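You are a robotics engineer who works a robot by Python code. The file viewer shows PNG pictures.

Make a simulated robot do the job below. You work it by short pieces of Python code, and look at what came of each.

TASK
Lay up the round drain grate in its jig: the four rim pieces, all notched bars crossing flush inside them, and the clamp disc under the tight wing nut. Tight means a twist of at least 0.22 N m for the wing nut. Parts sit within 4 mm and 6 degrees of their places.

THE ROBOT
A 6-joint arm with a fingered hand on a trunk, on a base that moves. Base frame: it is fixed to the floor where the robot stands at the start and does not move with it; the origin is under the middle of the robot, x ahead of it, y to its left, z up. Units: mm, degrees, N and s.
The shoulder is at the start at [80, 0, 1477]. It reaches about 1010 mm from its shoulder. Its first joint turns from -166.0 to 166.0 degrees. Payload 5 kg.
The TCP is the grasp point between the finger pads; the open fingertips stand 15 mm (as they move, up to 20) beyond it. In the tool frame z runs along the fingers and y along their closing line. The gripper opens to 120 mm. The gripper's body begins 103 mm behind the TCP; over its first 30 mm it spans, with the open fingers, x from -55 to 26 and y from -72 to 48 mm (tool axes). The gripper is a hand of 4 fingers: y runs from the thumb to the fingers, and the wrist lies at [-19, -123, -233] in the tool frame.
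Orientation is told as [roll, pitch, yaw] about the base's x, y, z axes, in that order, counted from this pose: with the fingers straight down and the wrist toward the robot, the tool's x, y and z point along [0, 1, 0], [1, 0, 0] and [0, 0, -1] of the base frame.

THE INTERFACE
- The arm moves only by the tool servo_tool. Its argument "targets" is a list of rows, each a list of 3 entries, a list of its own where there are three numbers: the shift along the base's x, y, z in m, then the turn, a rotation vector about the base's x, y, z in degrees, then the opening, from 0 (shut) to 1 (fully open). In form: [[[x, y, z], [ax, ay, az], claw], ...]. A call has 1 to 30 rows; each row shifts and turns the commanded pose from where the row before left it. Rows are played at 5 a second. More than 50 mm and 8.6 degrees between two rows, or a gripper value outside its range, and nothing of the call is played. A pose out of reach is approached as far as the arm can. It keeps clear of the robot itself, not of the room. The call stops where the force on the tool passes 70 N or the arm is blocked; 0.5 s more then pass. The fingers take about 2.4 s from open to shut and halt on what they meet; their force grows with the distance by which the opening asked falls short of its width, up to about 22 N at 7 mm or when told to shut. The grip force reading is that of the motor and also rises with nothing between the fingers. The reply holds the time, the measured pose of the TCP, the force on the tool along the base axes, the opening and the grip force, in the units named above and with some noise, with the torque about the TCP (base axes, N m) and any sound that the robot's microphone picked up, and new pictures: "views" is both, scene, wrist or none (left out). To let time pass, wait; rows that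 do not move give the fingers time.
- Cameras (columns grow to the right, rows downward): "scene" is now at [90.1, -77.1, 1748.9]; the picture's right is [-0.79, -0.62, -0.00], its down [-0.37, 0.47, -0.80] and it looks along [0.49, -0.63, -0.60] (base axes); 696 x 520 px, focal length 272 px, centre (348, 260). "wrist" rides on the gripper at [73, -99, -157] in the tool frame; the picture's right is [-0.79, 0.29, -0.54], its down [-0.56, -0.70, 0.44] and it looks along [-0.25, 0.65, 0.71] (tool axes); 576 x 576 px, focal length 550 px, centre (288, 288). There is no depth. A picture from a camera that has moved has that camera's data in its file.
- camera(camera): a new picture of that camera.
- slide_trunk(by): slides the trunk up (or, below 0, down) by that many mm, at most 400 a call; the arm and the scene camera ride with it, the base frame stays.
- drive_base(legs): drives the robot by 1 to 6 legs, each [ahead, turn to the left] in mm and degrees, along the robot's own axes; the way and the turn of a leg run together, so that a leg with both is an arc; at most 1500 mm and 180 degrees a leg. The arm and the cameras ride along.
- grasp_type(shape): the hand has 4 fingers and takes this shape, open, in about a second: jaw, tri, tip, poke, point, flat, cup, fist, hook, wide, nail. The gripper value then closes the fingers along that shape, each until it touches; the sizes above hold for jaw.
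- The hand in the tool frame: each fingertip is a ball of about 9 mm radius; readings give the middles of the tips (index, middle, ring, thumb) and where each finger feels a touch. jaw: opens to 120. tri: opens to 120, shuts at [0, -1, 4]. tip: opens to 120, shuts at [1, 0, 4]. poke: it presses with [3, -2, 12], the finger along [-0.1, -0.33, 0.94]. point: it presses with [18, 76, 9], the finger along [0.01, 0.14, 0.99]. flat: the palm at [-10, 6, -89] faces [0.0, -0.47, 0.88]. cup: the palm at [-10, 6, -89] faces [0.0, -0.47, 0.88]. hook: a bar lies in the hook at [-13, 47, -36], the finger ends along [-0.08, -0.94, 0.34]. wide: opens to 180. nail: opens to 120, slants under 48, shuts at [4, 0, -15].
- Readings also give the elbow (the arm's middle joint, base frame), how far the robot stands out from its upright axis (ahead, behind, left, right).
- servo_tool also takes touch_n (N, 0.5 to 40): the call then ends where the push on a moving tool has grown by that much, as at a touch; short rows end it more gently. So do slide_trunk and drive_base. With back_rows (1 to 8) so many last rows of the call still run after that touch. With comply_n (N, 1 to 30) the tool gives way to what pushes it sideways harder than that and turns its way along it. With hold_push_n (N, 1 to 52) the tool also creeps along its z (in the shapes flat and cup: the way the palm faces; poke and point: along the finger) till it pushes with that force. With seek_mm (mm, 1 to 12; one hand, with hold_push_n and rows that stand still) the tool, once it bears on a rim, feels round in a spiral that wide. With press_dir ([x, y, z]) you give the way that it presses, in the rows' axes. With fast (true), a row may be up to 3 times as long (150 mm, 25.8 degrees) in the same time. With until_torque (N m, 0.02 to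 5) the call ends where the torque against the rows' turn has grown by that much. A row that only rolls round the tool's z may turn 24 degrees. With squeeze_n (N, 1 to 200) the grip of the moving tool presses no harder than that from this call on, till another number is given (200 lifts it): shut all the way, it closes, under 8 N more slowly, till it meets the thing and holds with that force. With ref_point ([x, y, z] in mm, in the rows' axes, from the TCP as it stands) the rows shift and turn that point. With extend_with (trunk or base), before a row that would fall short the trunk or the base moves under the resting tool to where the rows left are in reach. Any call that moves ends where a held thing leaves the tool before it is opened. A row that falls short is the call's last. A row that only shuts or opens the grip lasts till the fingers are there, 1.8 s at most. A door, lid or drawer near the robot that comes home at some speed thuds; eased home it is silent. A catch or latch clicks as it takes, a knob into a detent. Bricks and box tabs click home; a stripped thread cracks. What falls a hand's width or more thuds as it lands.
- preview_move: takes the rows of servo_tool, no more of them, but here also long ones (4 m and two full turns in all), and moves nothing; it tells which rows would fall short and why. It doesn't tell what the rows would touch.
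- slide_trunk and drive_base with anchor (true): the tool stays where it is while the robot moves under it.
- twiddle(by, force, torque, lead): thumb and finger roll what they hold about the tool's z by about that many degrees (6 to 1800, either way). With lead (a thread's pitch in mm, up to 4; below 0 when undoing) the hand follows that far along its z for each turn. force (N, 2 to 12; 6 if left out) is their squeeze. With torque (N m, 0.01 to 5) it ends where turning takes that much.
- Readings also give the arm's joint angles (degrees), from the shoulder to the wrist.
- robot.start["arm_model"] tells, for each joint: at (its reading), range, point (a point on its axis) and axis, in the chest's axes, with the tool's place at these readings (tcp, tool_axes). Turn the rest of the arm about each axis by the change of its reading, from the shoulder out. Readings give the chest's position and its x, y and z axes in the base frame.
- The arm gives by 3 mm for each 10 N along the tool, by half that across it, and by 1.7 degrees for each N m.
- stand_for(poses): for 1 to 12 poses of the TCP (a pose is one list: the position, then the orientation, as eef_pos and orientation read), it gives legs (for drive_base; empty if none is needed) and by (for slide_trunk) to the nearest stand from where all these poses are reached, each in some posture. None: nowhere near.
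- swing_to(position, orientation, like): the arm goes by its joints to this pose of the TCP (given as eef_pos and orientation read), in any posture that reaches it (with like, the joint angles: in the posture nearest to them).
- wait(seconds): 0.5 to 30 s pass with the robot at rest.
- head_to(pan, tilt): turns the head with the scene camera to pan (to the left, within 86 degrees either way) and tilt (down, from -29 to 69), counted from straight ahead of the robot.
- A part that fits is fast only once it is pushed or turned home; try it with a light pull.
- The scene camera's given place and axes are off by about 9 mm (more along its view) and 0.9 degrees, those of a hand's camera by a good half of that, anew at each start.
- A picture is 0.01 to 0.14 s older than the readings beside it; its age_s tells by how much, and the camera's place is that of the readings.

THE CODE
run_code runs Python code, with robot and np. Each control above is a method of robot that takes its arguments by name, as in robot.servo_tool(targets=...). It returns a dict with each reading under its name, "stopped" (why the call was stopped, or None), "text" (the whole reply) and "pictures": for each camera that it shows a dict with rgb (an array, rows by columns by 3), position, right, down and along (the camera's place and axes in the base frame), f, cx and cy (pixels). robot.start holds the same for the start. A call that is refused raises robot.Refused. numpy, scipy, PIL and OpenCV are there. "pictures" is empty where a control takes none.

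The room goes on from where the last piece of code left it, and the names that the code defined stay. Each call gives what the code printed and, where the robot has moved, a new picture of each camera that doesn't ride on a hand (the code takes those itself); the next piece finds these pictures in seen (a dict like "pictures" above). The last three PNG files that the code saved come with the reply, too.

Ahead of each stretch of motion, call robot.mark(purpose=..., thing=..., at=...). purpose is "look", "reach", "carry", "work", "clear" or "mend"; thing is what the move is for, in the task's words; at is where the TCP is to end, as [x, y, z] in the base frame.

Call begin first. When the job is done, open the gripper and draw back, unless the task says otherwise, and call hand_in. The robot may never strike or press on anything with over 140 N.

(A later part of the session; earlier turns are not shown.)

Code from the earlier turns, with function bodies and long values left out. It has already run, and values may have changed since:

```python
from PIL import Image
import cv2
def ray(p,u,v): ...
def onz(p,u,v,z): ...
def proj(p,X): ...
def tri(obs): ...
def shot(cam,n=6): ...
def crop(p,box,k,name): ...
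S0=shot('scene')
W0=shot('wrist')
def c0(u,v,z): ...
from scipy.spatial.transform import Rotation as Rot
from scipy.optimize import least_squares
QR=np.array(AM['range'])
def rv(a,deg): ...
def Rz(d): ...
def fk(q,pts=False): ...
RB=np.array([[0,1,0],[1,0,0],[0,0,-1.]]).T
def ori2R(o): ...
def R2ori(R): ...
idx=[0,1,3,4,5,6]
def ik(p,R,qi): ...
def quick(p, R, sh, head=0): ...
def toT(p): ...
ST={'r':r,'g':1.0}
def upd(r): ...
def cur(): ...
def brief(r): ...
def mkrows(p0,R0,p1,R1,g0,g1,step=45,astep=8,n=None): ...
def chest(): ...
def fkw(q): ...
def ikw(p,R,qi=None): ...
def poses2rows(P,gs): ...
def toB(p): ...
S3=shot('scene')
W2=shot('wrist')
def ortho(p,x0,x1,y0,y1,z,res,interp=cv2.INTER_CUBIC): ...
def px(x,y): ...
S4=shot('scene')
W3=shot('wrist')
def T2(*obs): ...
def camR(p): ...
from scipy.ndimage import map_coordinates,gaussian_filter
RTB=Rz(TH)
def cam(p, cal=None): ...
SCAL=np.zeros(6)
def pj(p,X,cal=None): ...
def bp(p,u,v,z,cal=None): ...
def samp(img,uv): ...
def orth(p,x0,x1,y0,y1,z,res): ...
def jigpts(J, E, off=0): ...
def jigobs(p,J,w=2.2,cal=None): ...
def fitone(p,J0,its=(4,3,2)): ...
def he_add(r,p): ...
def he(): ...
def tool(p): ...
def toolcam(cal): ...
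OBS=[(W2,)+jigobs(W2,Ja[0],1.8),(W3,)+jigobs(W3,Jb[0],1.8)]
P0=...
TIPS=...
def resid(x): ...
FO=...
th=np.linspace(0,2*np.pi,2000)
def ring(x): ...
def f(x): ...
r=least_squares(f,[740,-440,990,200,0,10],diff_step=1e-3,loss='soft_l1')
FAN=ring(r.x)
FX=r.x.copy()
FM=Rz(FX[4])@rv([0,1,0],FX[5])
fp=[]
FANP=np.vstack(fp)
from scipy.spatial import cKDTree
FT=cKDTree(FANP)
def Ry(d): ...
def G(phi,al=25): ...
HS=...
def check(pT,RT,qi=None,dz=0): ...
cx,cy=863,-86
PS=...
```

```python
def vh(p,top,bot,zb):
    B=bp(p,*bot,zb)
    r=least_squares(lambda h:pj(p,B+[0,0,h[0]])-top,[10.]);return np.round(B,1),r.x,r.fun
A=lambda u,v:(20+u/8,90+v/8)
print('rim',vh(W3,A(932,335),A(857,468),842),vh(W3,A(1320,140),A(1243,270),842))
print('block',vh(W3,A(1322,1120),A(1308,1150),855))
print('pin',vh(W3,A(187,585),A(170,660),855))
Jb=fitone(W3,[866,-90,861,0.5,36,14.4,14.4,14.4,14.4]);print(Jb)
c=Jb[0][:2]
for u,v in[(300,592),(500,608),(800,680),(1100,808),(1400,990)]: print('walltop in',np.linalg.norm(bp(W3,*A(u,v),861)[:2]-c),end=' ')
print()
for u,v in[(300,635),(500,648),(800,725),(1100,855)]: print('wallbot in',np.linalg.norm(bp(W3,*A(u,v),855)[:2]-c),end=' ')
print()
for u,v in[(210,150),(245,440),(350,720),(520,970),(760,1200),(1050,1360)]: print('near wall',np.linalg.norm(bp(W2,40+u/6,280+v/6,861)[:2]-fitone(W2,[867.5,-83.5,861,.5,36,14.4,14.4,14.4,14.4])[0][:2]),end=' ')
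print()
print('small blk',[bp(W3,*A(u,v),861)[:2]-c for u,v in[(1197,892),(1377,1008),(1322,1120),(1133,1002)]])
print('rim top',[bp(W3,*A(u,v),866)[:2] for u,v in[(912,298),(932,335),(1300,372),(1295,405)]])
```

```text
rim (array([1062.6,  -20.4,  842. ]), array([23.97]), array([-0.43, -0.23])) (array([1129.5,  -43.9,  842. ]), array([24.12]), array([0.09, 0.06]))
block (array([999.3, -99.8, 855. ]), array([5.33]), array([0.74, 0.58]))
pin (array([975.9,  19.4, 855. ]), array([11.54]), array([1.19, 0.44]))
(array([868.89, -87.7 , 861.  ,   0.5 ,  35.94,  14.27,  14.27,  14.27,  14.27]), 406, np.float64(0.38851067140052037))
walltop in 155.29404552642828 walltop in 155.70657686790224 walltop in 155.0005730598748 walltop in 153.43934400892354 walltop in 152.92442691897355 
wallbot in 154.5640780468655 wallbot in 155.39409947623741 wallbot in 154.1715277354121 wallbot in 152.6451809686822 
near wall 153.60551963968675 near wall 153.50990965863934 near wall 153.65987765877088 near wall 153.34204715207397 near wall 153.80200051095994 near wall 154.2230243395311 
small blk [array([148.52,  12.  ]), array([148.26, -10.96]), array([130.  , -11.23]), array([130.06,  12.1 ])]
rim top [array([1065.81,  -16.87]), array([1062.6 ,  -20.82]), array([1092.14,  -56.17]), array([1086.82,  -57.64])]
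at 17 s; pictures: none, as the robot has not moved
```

```python
LOG=[]
def look(n=5):
    p=shot('wrist',n);p['r']=ST['r'];he_add(ST['r'],p);LOG.append(p);ST['w']=p;return p
def curT():
    p,R=cur();return RTB.T@p,RTB.T@R
def Trows(P,gs):
    return poses2rows([(RTB@p,RTB@R) for p,R in P],gs)
def slerp(R0,R1,t): return Rot.from_rotvec(t*Rot.from_matrix(R1@R0.T).as_rotvec()).as_matrix()@R0
def line(p0,R0,p1,R1,n): return [(p0+(p1-p0)*i/n,slerp(R0,R1,i/n)) for i in range(1,n+1)]
def vet(P,quiet=False):
    q=np.array(ST['r']['joint angles']);m=1e9;c=1e9;E_=0
    for p,R in P:
        q,e,mar,cl,el=check(p,R,q);m=min(m,mar);c=min(c,cl);E_=max(E_,e)
    if not quiet: print('vet: joint margin %.0f fan %.0f ikerr %.1f'%(m,c,E_))
    return m,c,E_
def mk(purpose,thing,pT): robot.mark(purpose=purpose,thing=thing,at=[float(x) for x in np.round(toB(pT),1)])
tgt=np.array([1103,-124,935.])
mk('reach','rim piece',tgt)
r=upd(robot.grasp_type(shape='tip'));print(r['fingertips'])
Wt=look(3)
p0,R0=curT()
P=[(p0,R0)]+line(p0,R0,tgt,G(0,25),10)
vet(P)
r=upd(robot.servo_tool(targets=Trows(P,np.linspace(1,0.25,11)[1:])));brief(r);print(r['fingertips'])
W4=look();S5=shot('scene',4)
crop(W4,(0,0,576,576),2,'a.png');crop(S5,(280,190,480,350),6,'b.png')
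print(tool(W4)[0],R2ori(tool(W4)[1]),R2ori(G(0,25)))
```

```text
[[1.0, 68.2, 2.6], [-10.9, -3.8, -53.9], [-32.7, -8.7, -61.3], [0.0, -69.7, 2.2]]
vet: joint margin 7 fan 86 ikerr 0.0
t 20.7 T [1102.2 -122.9  932.8] oriT [-25.    0.7  -0.1] F_T [ 0.4  0.4 -0.1] M [-0.01 -0.01  0.02] gap 34.7 ff 0.1 q [4.4, 25.4, 0.0, 75.8, -16.4, -61.2, -14.3] stop None
[[0.2, 27.0, 5.3], [-12.4, -4.4, -55.4], [-32.9, -7.3, -65.2], [-0.3, -26.9, 3.8]]
[1102.94 -124.12  931.9 ] [-25.05   0.53  -0.2 ] [-25.   0.   0.]
at 21 s; pictures: scene, a.png, b.png
```

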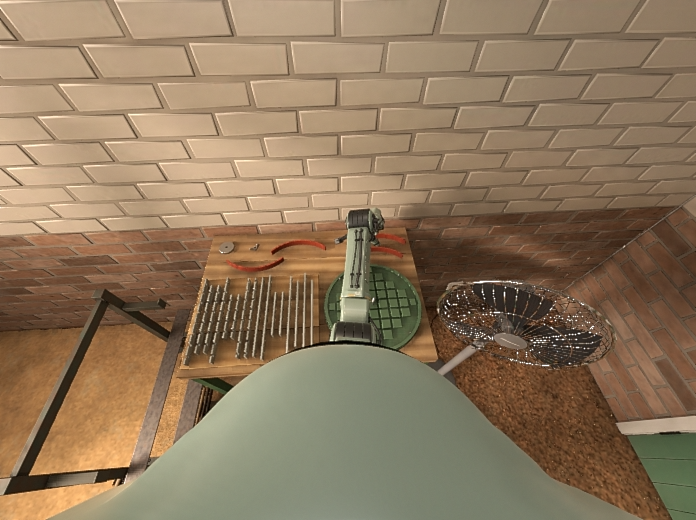

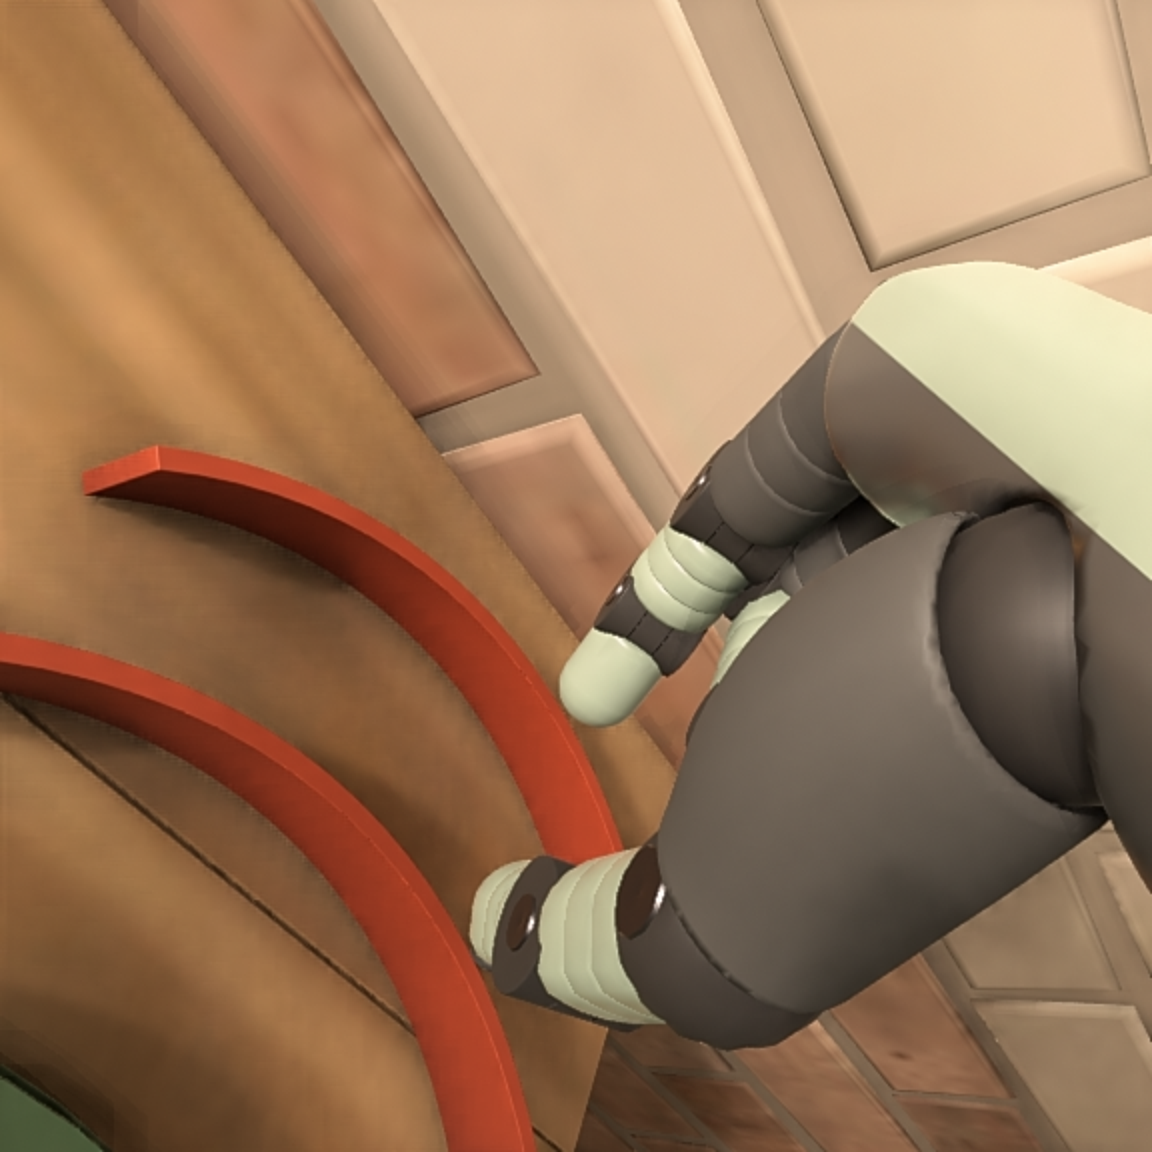

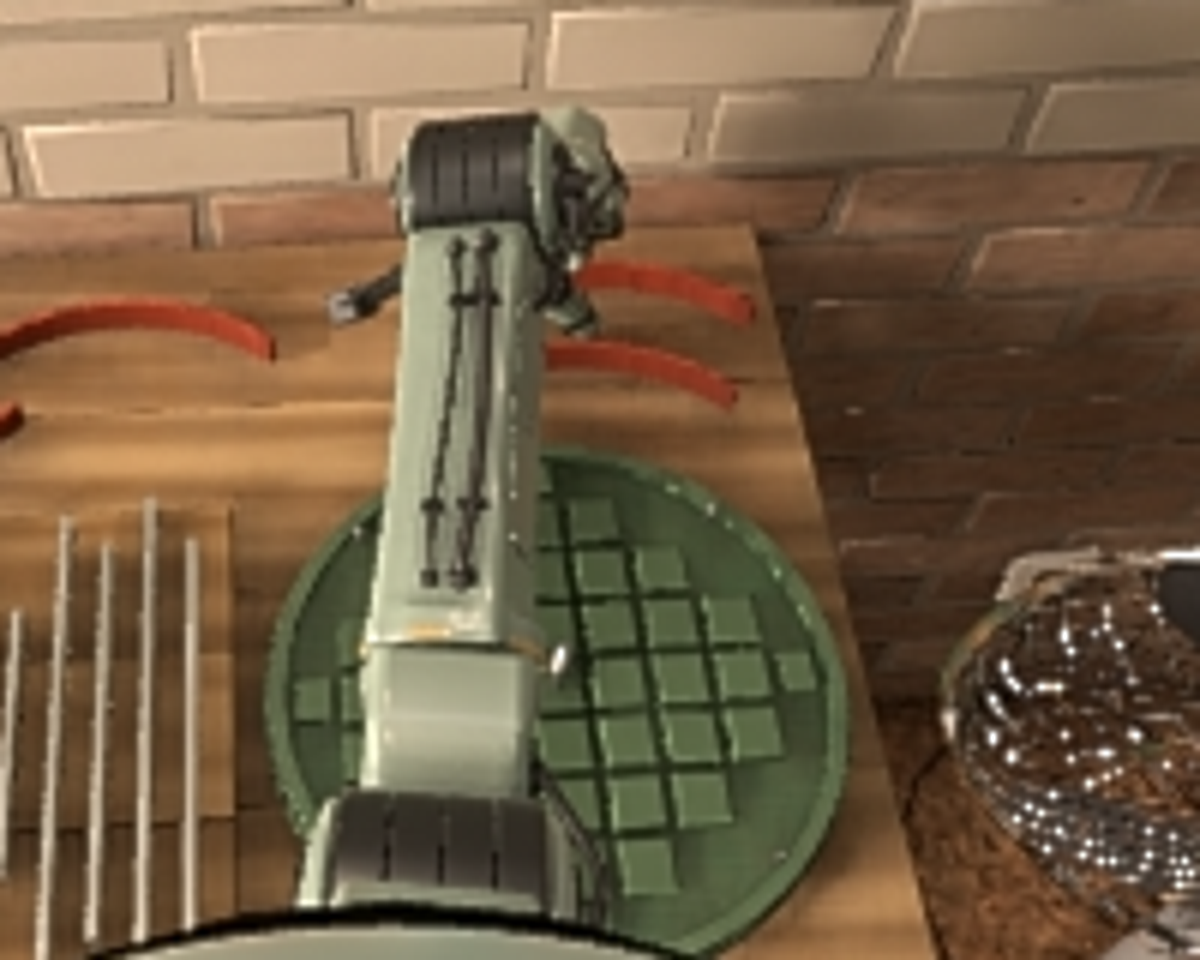

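```python
PAR={'cal':np.zeros(6),'J':np.array([868.9,-87.7,861,.5,35.94,14.3,14.3,14.3,14.3]),'rim':np.array([148.5,153.5,24,43.7]),'zt':np.array([842.]),'ball':np.array([9.]),
 'r4':np.array([955.,-124,0]),'r3':np.array([1022.,-147,0])}
def rimpts(P,key,kind,s,off=0):
    Ri,Ro,H,ha=P['rim'];c=P[key];z0=P['zt'][0] if len(c)==3 else c[3];s=np.asarray(s,float)
    if kind[0]=='e':  # end's vertical edge: e+o, e-i ...
        R=(Ro if kind[2]=='o' else Ri)+0*s;a=np.radians(c[2]+(ha if kind[1]=='+' else -ha))+0*s;z=z0+H*s
    else:
        R=(Ro if kind[0]=='o' else Ri)+0*s;z=z0+(H if kind[1]=='t' else 0)+0*s;a=np.radians(c[2]+ha*s)
    return np.stack([c[0]+R*np.cos(a),c[1]+R*np.sin(a),z],-1)
def feat_red(img):
    f=img.astype(float)+6;return (f[...,0]/(f[...,1]+f[...,2]))[...,None]
def edgeobs(p,fn,s,F,w,thr,ds=1e-2,pol=0,mask=None):
    s=np.asarray(s,float)
    uv=pj(p,fn(PAR,s),PAR['cal'] if p['f']>400 else SCAL);t=pj(p,fn(PAR,s+ds),PAR['cal'] if p['f']>400 else SCAL)-uv;t/=np.linalg.norm(t,axis=1)[:,None];n=np.stack([-t[:,1],t[:,0]],-1)
    offs=np.arange(-w-2,w+2.01,.2)
    pr=np.mean([samp(F,uv[:,None]+n[:,None]*offs[None,:,None]+k*t[:,None])[...,0] for k in(-1.5,-.5,.5,1.5)],0)
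    g=np.gradient(gaussian_filter(pr,(0,3),mode='nearest'),.2,axis=1);g=np.abs(g) if pol==0 else g*pol
    g[:,:10]=0;g[:,-10:]=0
    k=g.argmax(1);i=np.arange(len(s));kk=np.clip(k,1,len(offs)-2)
    den=g[i,kk-1]-2*g[i,kk]+g[i,kk+1];sub=np.where(den<0,.5*(g[i,kk-1]-g[i,kk+1])/np.where(den<0,den,-1),0)
    q=uv+n*(offs[k]+sub*.2)[:,None]
    H,W=F.shape[:2]
    ok=(k>10)&(k<len(offs)-11)&(g[i,k]>thr)&(q>3).all(1)&(q[:,0]<W-3)&(q[:,1]<H-3)
    if mask is not None: ok&=samp(mask[...,None].astype(float),q)[:,0]>.99
    return dict(p=p,fn=fn,s=s[ok],uv=q[ok],n=n[ok])
def eres(o,P,sig=.4):
    if len(o['s'])==0: return np.zeros(0)
    return ((pj(o['p'],o['fn'](P,o['s']),P['cal'] if o['p']['f']>400 else P.get('scal',SCAL))-o['uv'])*o['n']).sum(1)/sig/np.sqrt(max(1,len(o['s'])/o.get('neff',10)))
def solve(keys,fun,loss='soft_l1',show=True):
    sz=[len(PAR[k]) for k in keys];x0=np.concatenate([PAR[k] for k in keys])
    def un(x):
        P=dict(PAR);i=0
        for k,n in zip(keys,sz):P[k]=x[i:i+n];i+=n
        return P
    r=least_squares(lambda x:np.concatenate([np.ravel(a) for a in fun(un(x+x0))]),x0*0,loss=loss,x_scale='jac')
    PAR.update({k:v.copy() for k,v in un(r.x+x0).items() if k in keys})
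    sd=np.sqrt(np.abs(np.diag(np.linalg.pinv(r.jac.T@r.jac))));i=0
    if show:
        for k,n in zip(keys,sz):print(k,PAR[k],'+-',sd[i:i+n]);i+=n
        print('cost',r.cost,len(r.fun))
    return r
def overlay(p,obs,name,k=2,box=(0,0,576,576),lines=()):
    im=np.array(Image.fromarray(p['rgb']).crop(box).resize((int((box[2]-box[0])*k),int((box[3]-box[1])*k)),Image.BICUBIC))
    o_=np.array(box[:2]);cal=PAR['cal'] if p['f']>400 else SCAL
    for o in obs:
        if o['p'] is p and len(o['s']):
            for q,m in zip(o['uv'],pj(p,o['fn'](PAR,o['s']),cal)):
                cv2.circle(im,tuple(int(x) for x in (q-o_)*k),2,(0,255,255),-1);cv2.circle(im,tuple(int(x) for x in (m-o_)*k),1,(255,255,0),-1)
    for L in lines:
        cv2.polylines(im,[np.round((pj(p,L,cal)-o_)*k*16-8).astype(np.int32)],False,(0,255,255),1,cv2.LINE_AA,4)
    Image.fromarray(im).save(name)
def rimlines(key):
    s=np.linspace(-1,1,40);return [rimpts(PAR,key,k,s) for k in('ot','it','ib','ob')]+[rimpts(PAR,key,k,[0,1]) for k in('e+o','e+i','e-o','e-i')]
X,e=tri([(W3,*A(1320,140)),(W4,162/2,470/2)]);print(toT(X),e)
X,e=tri([(W3,*A(1243,270)),(W4,87/2,496/2)]);print(toT(X),e)
overlay(W4,[],'a.png',lines=rimlines('r3')+rimlines('r4'));overlay(W3,[],'b.png',k=4,box=(100,80,380,280),lines=rimlines('r3')+rimlines('r4'))
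crop(W4,(220,290,360,520),6,'c.png')
```

```text
[1125.77  -46.36  872.47] [array([ 3.6, -0.8]), array([-10.3,  -0.8])]
[1126.71  -46.66  847.53] [array([ 3.5, -0.5]), array([-9.8, -1.3])]
at 21 s; pictures: a.png, b.png, c.png
```

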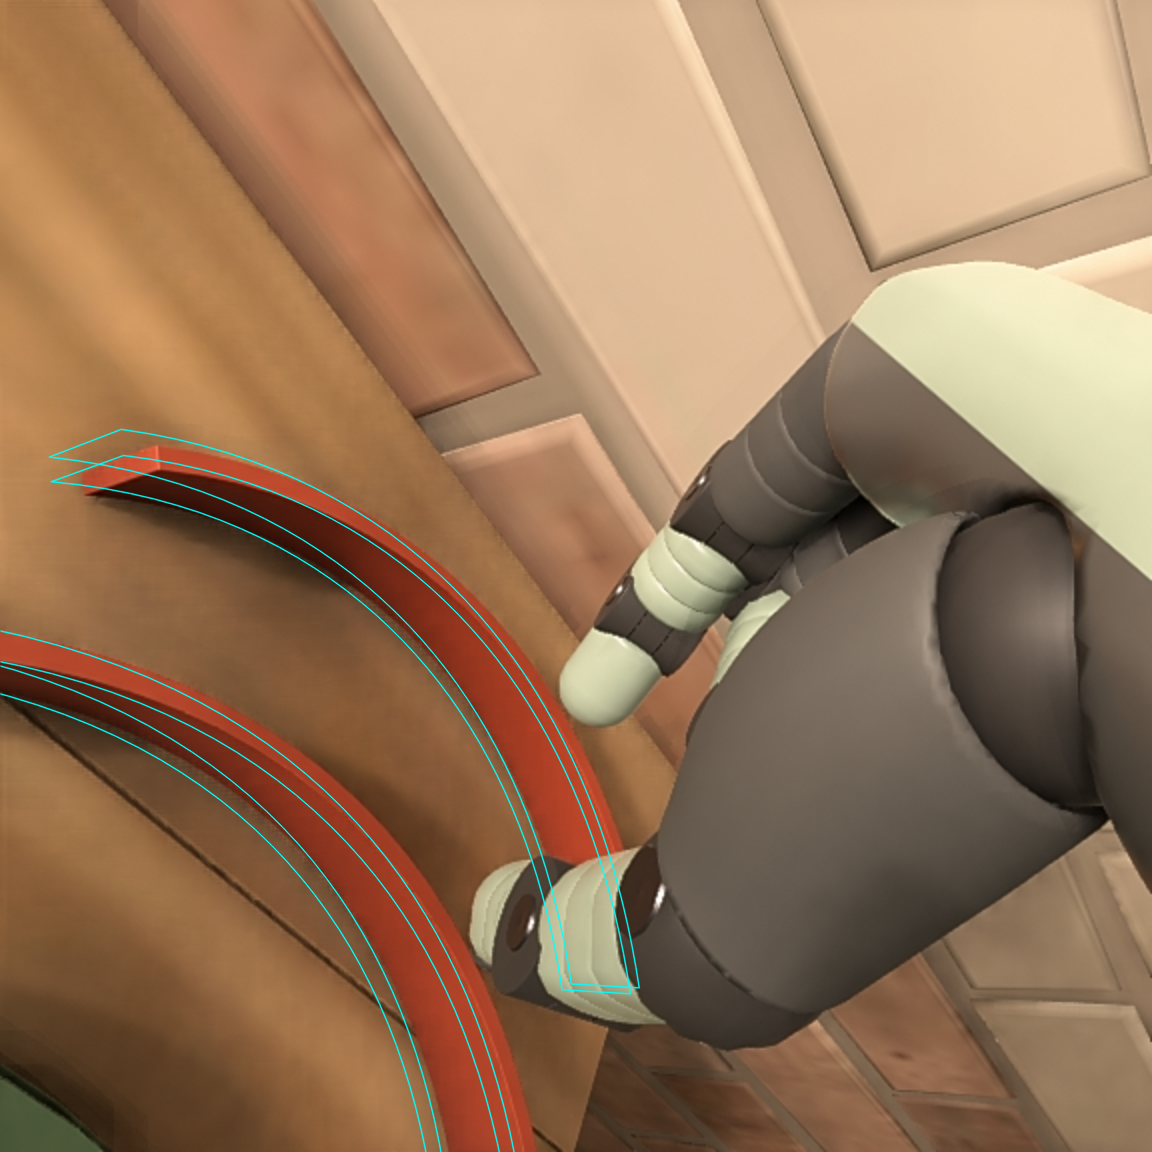

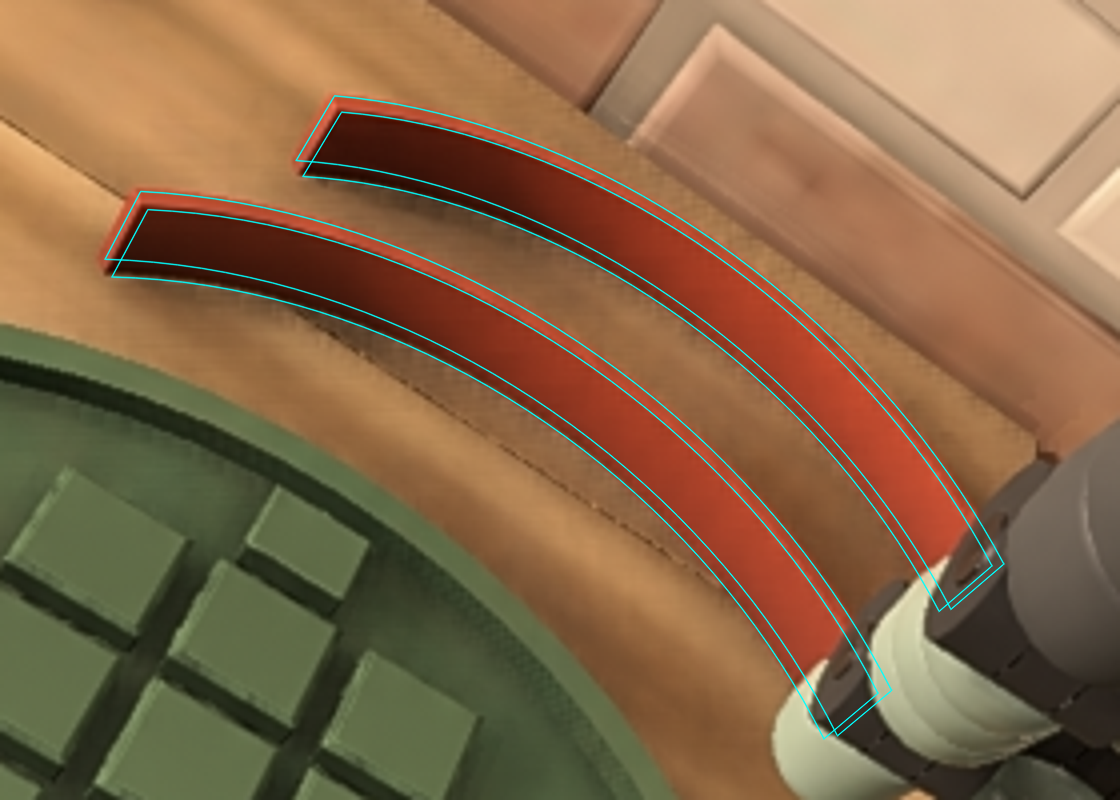

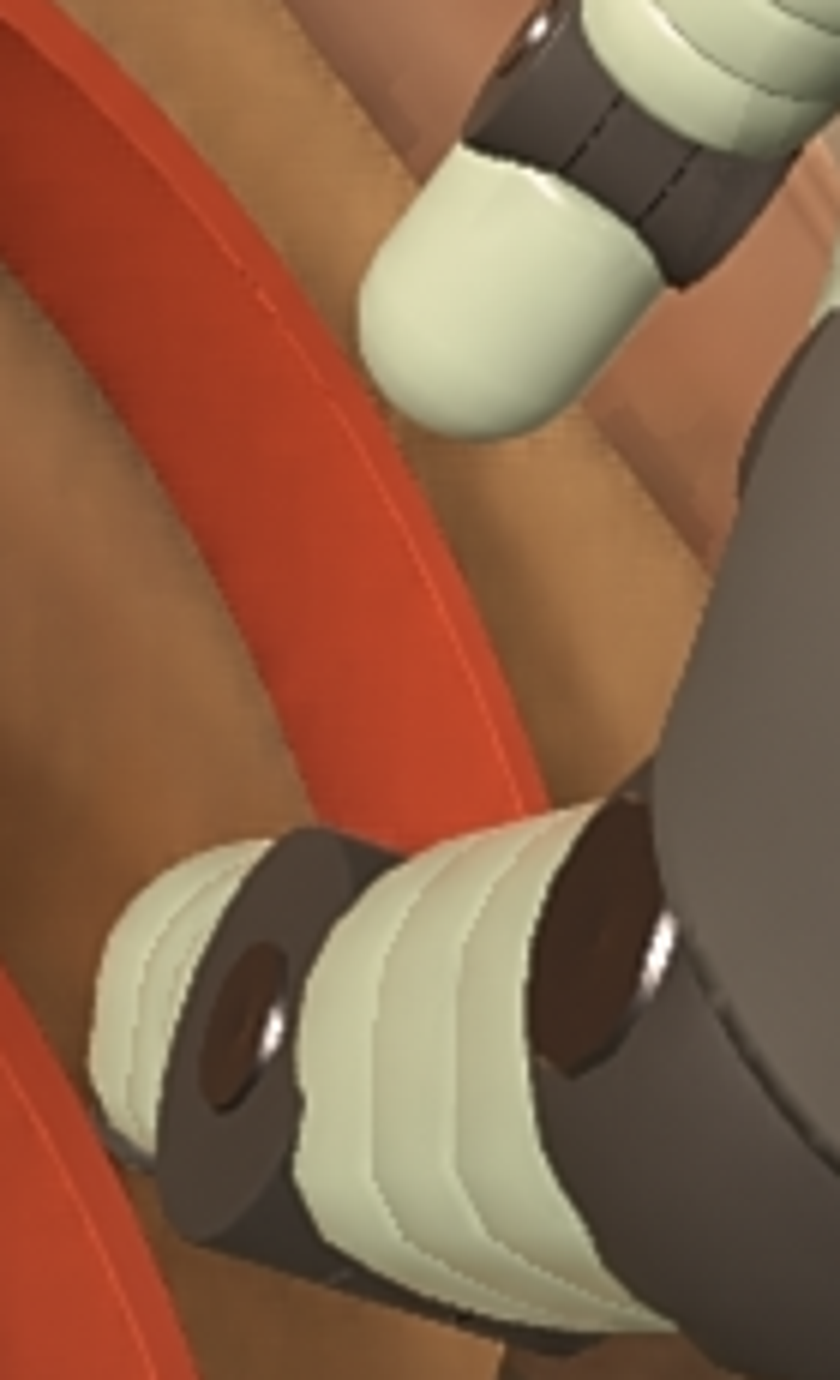

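```python
def cornerres(P,L):
    return [(pj(p,rimpts(P,key,kind,[s])[0],P['cal'])-uv)/sg for p,key,kind,s,uv,sg in L]
CR=[(W3,'r3','e+i',1,A(1320,140),.6),(W3,'r3','e+i',0,A(1243,270),.6),(W3,'r3','e+o',1,A(1303,112),.6),(W3,'r4','e+i',1,A(932,335),.6),(W3,'r4','e+i',0,A(857,468),.6),(W3,'r4','e+o',1,A(912,298),.6),
 (W4,'r3','e+i',1,(81,235),.8),(W4,'r3','e+i',0,(43.5,248),.8),(W4,'r3','e+o',1,(79.5,222.7),.8)]
TIP=[([7.6,67.6,4.1],[(250+u/5,130+v/5) for u,v in TIPS[0][1]]),([-13.6,68.1,4.4],[(250+u/5,130+v/5) for u,v in TIPS[1][1]]),
 ([0.2,27,5.3],[(220+u/6,290+v/6) for u,v in[(359,320),(366,365),(392,405),(430,430),(475,440),(520,433)]])]
def tipres(P):
    Rc,oc=toolcam(P['cal']);o=[]
    for c,pts in TIP:
        for u,v in pts:
            d=Rc@np.array([(u-288)/550.3,(v-288)/550.3,1]);d/=np.linalg.norm(d)
            o.append((np.linalg.norm(np.cross(np.array(c)-oc,d))-P['ball'][0])/0.6)
    return [np.array(o),(P['ball']-9)/.4]
def jres(P,L):
    return [((pj(p,jigpts(P['J'],e),P['cal'])-uv)*nn).sum(1)/0.4/np.sqrt(max(1,len(e)/40)) for p,e,uv,nn in L]+[(P['J'][6:]-P['J'][5])/.3]
def prior(P): return [P['cal'][:3]/[3,3,6],P['cal'][3:]/.4,(P['rim']-[148.5,153.5,24,43.7])/[2,2,1,.5],[(P['rim'][1]-P['rim'][0]-5)/.3]]
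def w0res(P):
    J=P['J'];return [(pj(W0,Rz(J[3])@np.array([i*J[4]+a*(J[5]-.2),j*J[4]+b*(J[5]-.2),0])+J[:3],P['cal'])-[250+u/5,130+v/5])/0.8 for i,j,a,b,u,v in P0]
r=solve(['cal','J','rim','zt','r3','r4','ball'],lambda P:cornerres(P,CR)+tipres(P)+jres(P,OBS[1:])+prior(P)+[[P['r3'][2]/1,P['r4'][2]/1]])
def rimobs(p,key,w,rng=(-1,1),kinds=('ot','ib'),mask=None):
    F=feat_red(p['rgb']);return [edgeobs(p,(lambda P,s,k=k,key=key:rimpts(P,key,k,s)),np.linspace(rng[0],rng[1],60),F,w,0.08,mask=mask) for k in kinds]
for w in(10,4,2):
    RO=rimobs(W3,'r3',min(w,3),(-.6,.95))+rimobs(W3,'r4',min(w,3),(-.6,.95))+rimobs(W4,'r3',w,(-.25,.95))+rimobs(W4,'r4',w,(-.9,.8))
    r=solve(['cal','J','rim','zt','r3','r4','ball'],lambda P:cornerres(P,CR)+tipres(P)+jres(P,OBS[1:])+prior(P)+[eres(o,P) for o in RO],show=w==2)
print(np.round(cornerres(PAR,CR),1).tolist(),tipres(PAR))
print('W2 resid',np.mean(jres(PAR,OBS[:1])[0]**2)**.5*.4*np.sqrt(10),'W0',np.round(w0res(PAR),1).tolist())
overlay(W4,RO,'a.png',lines=rimlines('r3')+rimlines('r4'));overlay(W3,RO,'b.png',k=4,box=(100,80,380,280))
```

```text
cal [ -1.05   0.88 -14.58  -0.12   0.38   0.55] +- [0.65 0.96 2.88 0.2  0.13 0.19]
J [ 713.58  -57.74 1152.44   -0.18    8.27    3.31    3.37    3.24    3.24] +- [ 80.36  14.89 154.09   0.22  15.18   6.07   6.19   5.95   5.95]
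rim [148.54 153.46  24.01  43.72] +- [1.42 1.42 0.5  0.5 ]
zt [852.66] +- [3.46]
r3 [1014.88 -146.57    0.03] +- [3.82 2.99 0.98]
r4 [ 947.78 -122.46    0.07] +- [3.89 2.9  1.  ]
ball [8.84] +- [0.41]
cost 12.262712510824318 457
cal [ -1.23   0.09 -14.54  -0.3    0.43   0.6 ] +- [0.6  0.52 2.7  0.07 0.12 0.16]
J [ 706.44  -55.96 1167.07   -0.31    6.84    2.73    2.79    2.68    2.68] +- [ 76.5   14.54 147.38   0.16  14.49   5.79   5.91   5.68   5.68]
rim [148.55 153.33  24.22  43.7 ] +- [0.84 0.88 0.2  0.5 ]
zt [850.12] +- [1.63]
r3 [1015.92 -146.56   -0.38] +- [2.12 1.72 0.54]
r4 [ 948.98 -122.24   -0.34] +- [2.07 1.55 0.58]
ball [8.86] +- [0.41]
cost 28.749550527245162 922
[[-0.3, 0.2], [-0.4, 0.1], [0.4, -0.4], [-0.6, -0.5], [-0.0, -0.0], [0.6, -0.0], [-0.4, 0.4], [0.4, 0.1], [0.0, 0.6]] [array([ 0.08,  0.4 ,  0.55,  0.1 , -0.42, -1.13, -0.6 , -0.23,  0.35,  0.65, -0.04,  0.26,  0.22, -0.07, -0.37, -0.66]), array([-0.36])]
W2 resid 205.58510595975184 W0 [[240.8, -308.4], [238.4, -329.6], [259.2, -331.9], [256.9, -353.2], [280.7, -358.5], [268.3, -442.6], [238.5, -444.7]]
at 21 s; pictures: a.png, b.png
```

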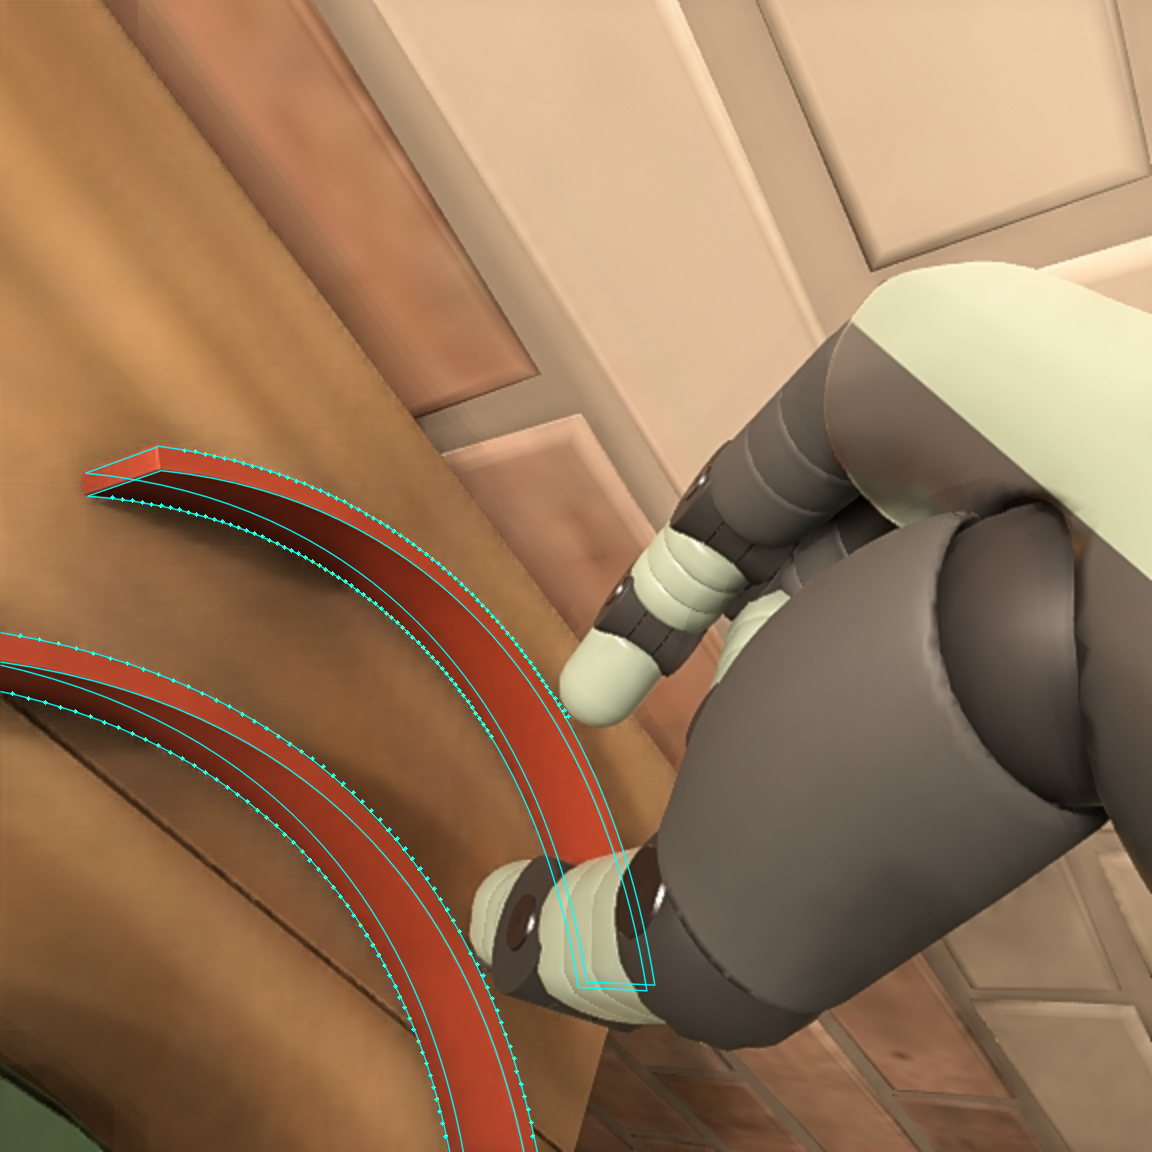

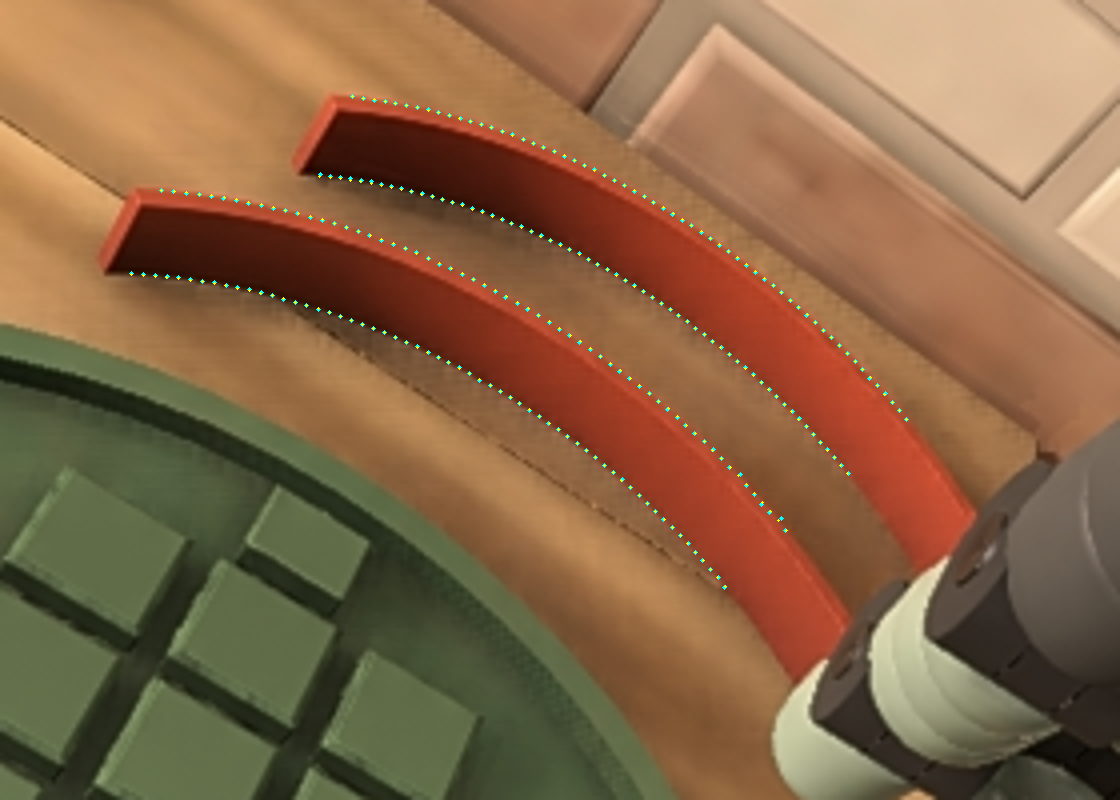

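```python
PAR['J']=np.array([863.,-86.4,868,-.3,35.9,14.3,14.3,14.3,14.3])
def prior(P): return [P['cal'][:3]/[3,3,10],P['cal'][3:6]/.4,(P['rim']-[148.5,153.5,24,43.7])/[2,2,1,.5],[(P['rim'][1]-P['rim'][0]-5)/.3]]
fun=lambda P:cornerres(P,CR)+tipres(P)+jres(P,OBS)+w0res(P)+prior(P)+[eres(o,P) for o in RO]
r=solve(['cal','J','rim','zt','r3','r4','ball'],fun)
print(np.round(cornerres(PAR,CR),1).tolist(),tipres(PAR),np.round(w0res(PAR),1).tolist())
keep={k:v.copy() for k,v in PAR.items()}
for fs in(.98,.99,1.01,1.02):
    for p in(W0,W2,W3,W4):p['f']=550.3*fs
    r=solve(['cal','J','rim','zt','r3','r4','ball'],fun,show=False);print(fs,r.cost,PAR['cal'],PAR['zt'],PAR['J'][:5])
for p in(W0,W2,W3,W4):p['f']=550.3
PAR.update(keep)
```

```text
cal [ -1.21  -0.11 -10.43  -0.28   0.53   0.74] +- [0.7  0.57 1.2  0.05 0.07 0.08]
J [862.52 -86.37 870.69  -0.47  35.78  14.23  14.84  14.14  13.99] +- [0.77 0.55 1.05 0.09 0.05 0.2  0.21 0.27 0.27]
rim [148.13 152.84  24.2   43.7 ] +- [0.79 0.82 0.19 0.5 ]
zt [848.5] +- [1.13]
r3 [1019.32 -148.33   -0.37] +- [1.01 1.   0.52]
r4 [ 952.38 -123.83   -0.37] +- [0.99 0.86 0.56]
ball [8.39] +- [0.54]
cost 46.305297098121635 1342
[[-0.3, 0.2], [-0.5, 0.1], [0.4, -0.3], [-0.6, -0.6], [-0.0, 0.0], [0.6, 0.0], [-0.3, 0.2], [0.3, 0.1], [0.1, 0.6]] [array([ 0.12,  0.4 ,  0.58,  0.22, -0.17, -0.63, -0.29, -0.05,  0.43,  0.71,  0.08, -0.03, -0.37, -0.8 , -1.06, -1.14]), array([-1.52])] [[-0.9, -0.5], [0.6, -3.0], [-1.2, -0.4], [0.5, -1.1], [-0.8, -0.1], [1.2, 1.2], [-0.4, 0.6]]
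0.98 75.09579047595089 [ 0.5  -2.76 -4.15 -0.56  0.59  0.64] [847.53] [862.63 -87.3  873.03  -0.45  35.75]
0.99 54.616822495881635 [-0.2  -1.52 -7.47 -0.42  0.55  0.69] [848.23] [862.58 -86.8  872.06  -0.46  35.77]
1.01 51.35758760737288 [ -1.6    0.78 -13.89  -0.15   0.47   0.79] [849.26] [862.58 -85.83 869.92  -0.47  35.81]
1.02 69.86441209313118 [ -1.9    1.54 -17.38  -0.03   0.42   0.85] [850.09] [862.78 -85.27 869.22  -0.49  35.85]
at 21 s; pictures: none, as the robot has not moved
```

```python
CAL=PAR['cal'].copy()
def pose():
    p=robot.camera(camera='wrist')['pictures']['wrist'];return tool(p)
def run(P,gs,**kw):
    r=upd(robot.servo_tool(targets=Trows(P,gs),**kw));brief(r)
    p=robot.camera(camera='wrist')['pictures']['wrist'];he_add(r,p)
    a,R=tool(p);print('   pose',a,'err',a-P[-1][0],Rot.from_matrix(R@P[-1][1].T).as_rotvec(degrees=True),'tips',r['fingertips'][0],r['fingertips'][3],[l for l in r['text'].split('\n') if l.split(':')[0] not in KN])
    return r
KN=['clock','eef_pos','orientation','contact_force','moment','finger_gap','finger_force','shape','fingertips','joint angles','elbow','trunk travel left (down, up)','robot x, y, heading','stands out','chest position','chest axes','head pan, tilt','stops so far']
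BC=np.array([0.3,0,4.5])
def gp(ball,R): return np.asarray(ball,float)-R@BC
Rg=G(-0.4,25);pg=gp([1102.9,-124.8,866],Rg)
mk('reach','rim piece',pg)
p0,R0=pose()
P=[(p0,R0)]+line(p0,R0,pg+[0,0,22],Rg,2)+line(pg+[0,0,22],Rg,pg,Rg,2)+[(pg,Rg)]
r=run(P,[.2,.16,.16,.16,0])
W5=look();crop(W5,(0,0,576,576),2,'a.png')
```

```text
t 23.2 T [1105.  -124.4  873.3] oriT [-25.   -0.3  -0.2] F_T [-0.3  0.9  0.4] M [ 0.02 -0.05  0.02] gap 10.7 ff 22.4 q [4.5, 25.0, 0.0, 66.1, -18.4, -50.5, -10.5] stop None
   pose [1103.53 -123.7   872.82] err [ 0.61 -0.53  2.61] [ 0.02 -0.45  0.27] tips [5.9, 10.3, 3.2] [1.4, -7.0, 1.2] ['touch: [[4.5, 3.4, 2.0], -, -, [1.6, -0.5, 0.9]]', "joints allow a turn about the tool's z of: [70.0, -70.0]"]
at 23 s; pictures: scene, a.png
```

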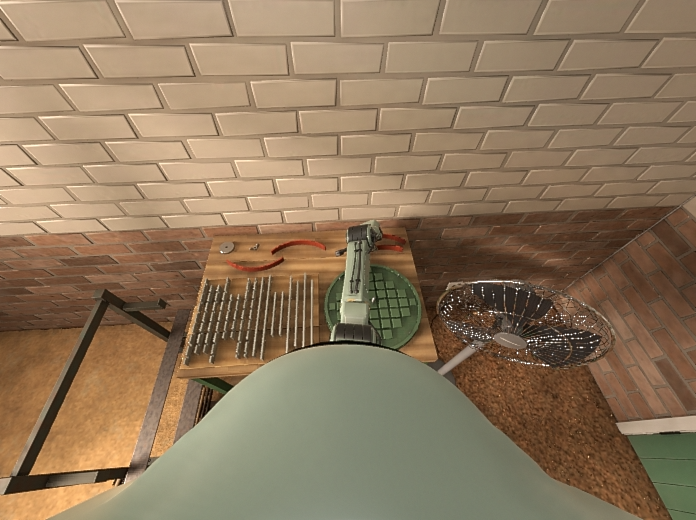

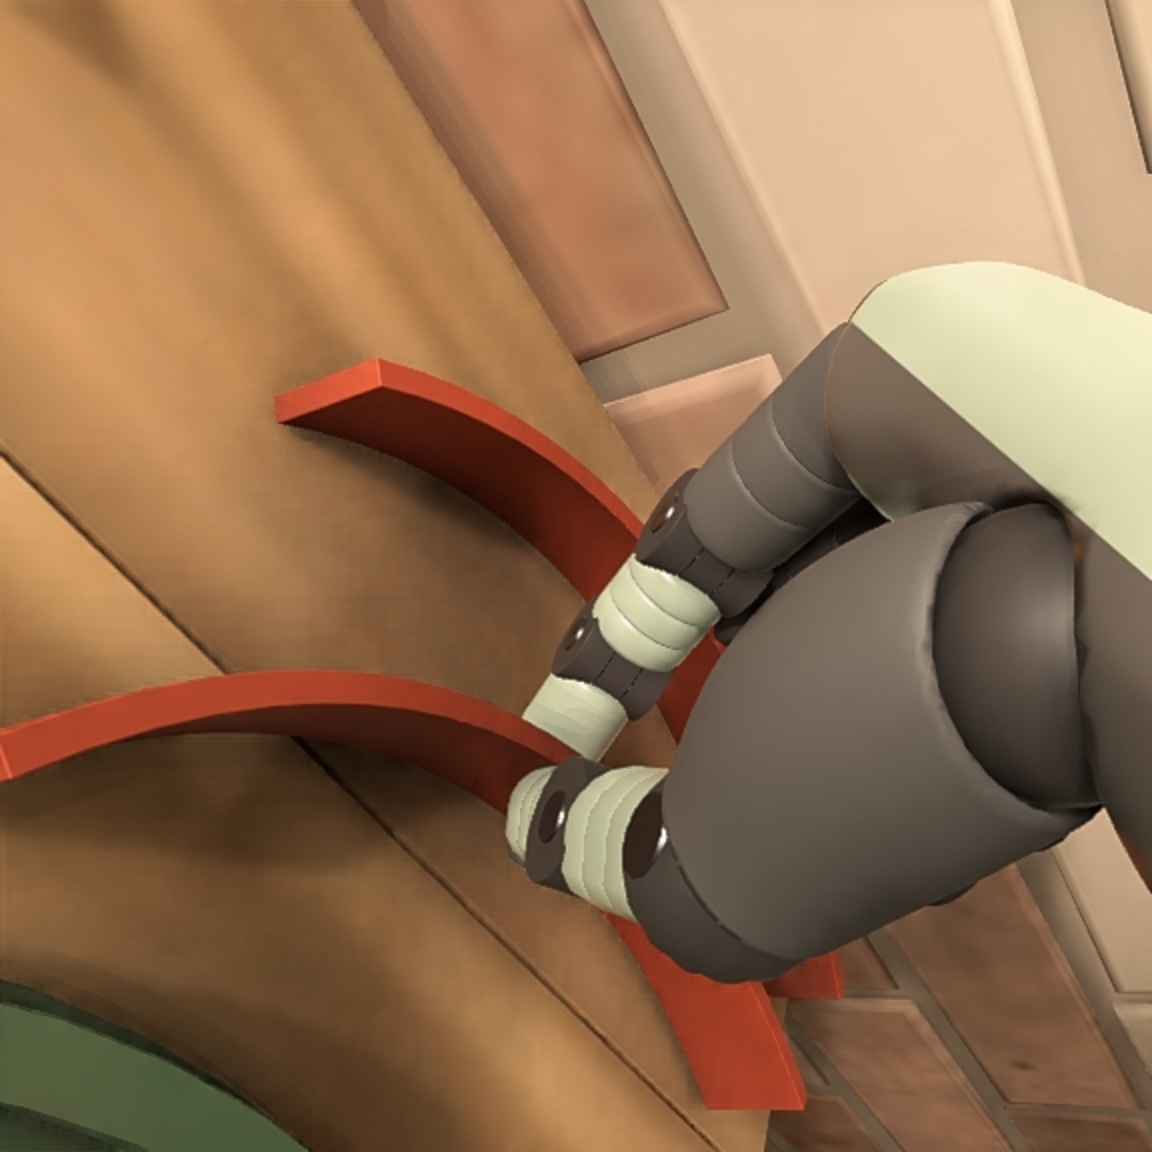

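```python
def rimloc(P,kind,s):
    Ri,Ro,H,ha=P['rim'];s=np.asarray(s,float)
    if kind[0]=='e':
        R=(Ro if kind[2]=='o' else Ri)+0*s;a=np.radians(ha if kind[1]=='+' else -ha)+0*s;z=H*s
    else:
        R=(Ro if kind[0]=='o' else Ri)+0*s;z=(H if kind[1]=='t' else 0)+0*s;a=np.radians(ha*s)
    return np.stack([R*np.cos(a)-(Ri+Ro)/2,R*np.sin(a),z-H],-1)   # origin: middle of the top edge at the apex
def T6(v): return Rz(v[5])@Rot.from_rotvec(np.radians([v[3],v[4],0])).as_matrix(),np.asarray(v[:3])
_rimpts=rimpts
def rimpts(P,key,kind,s,off=0):
    if len(P[key])==6:
        R,t=T6(P[key]);return rimloc(P,kind,s)@R.T+t
    return _rimpts(P,key,kind,s)
crop(W5,(0,320,160,420),8,'b.png');crop(W5,(320,460,440,576),8,'c.png')
PAR['h']=np.array([1104.,-124,873,0,0,0])
overlay(W5,[],'a.png',lines=rimlines('r3')+rimlines('h'))
```

```text
at 23 s; pictures: b.png, c.png, a.png
```

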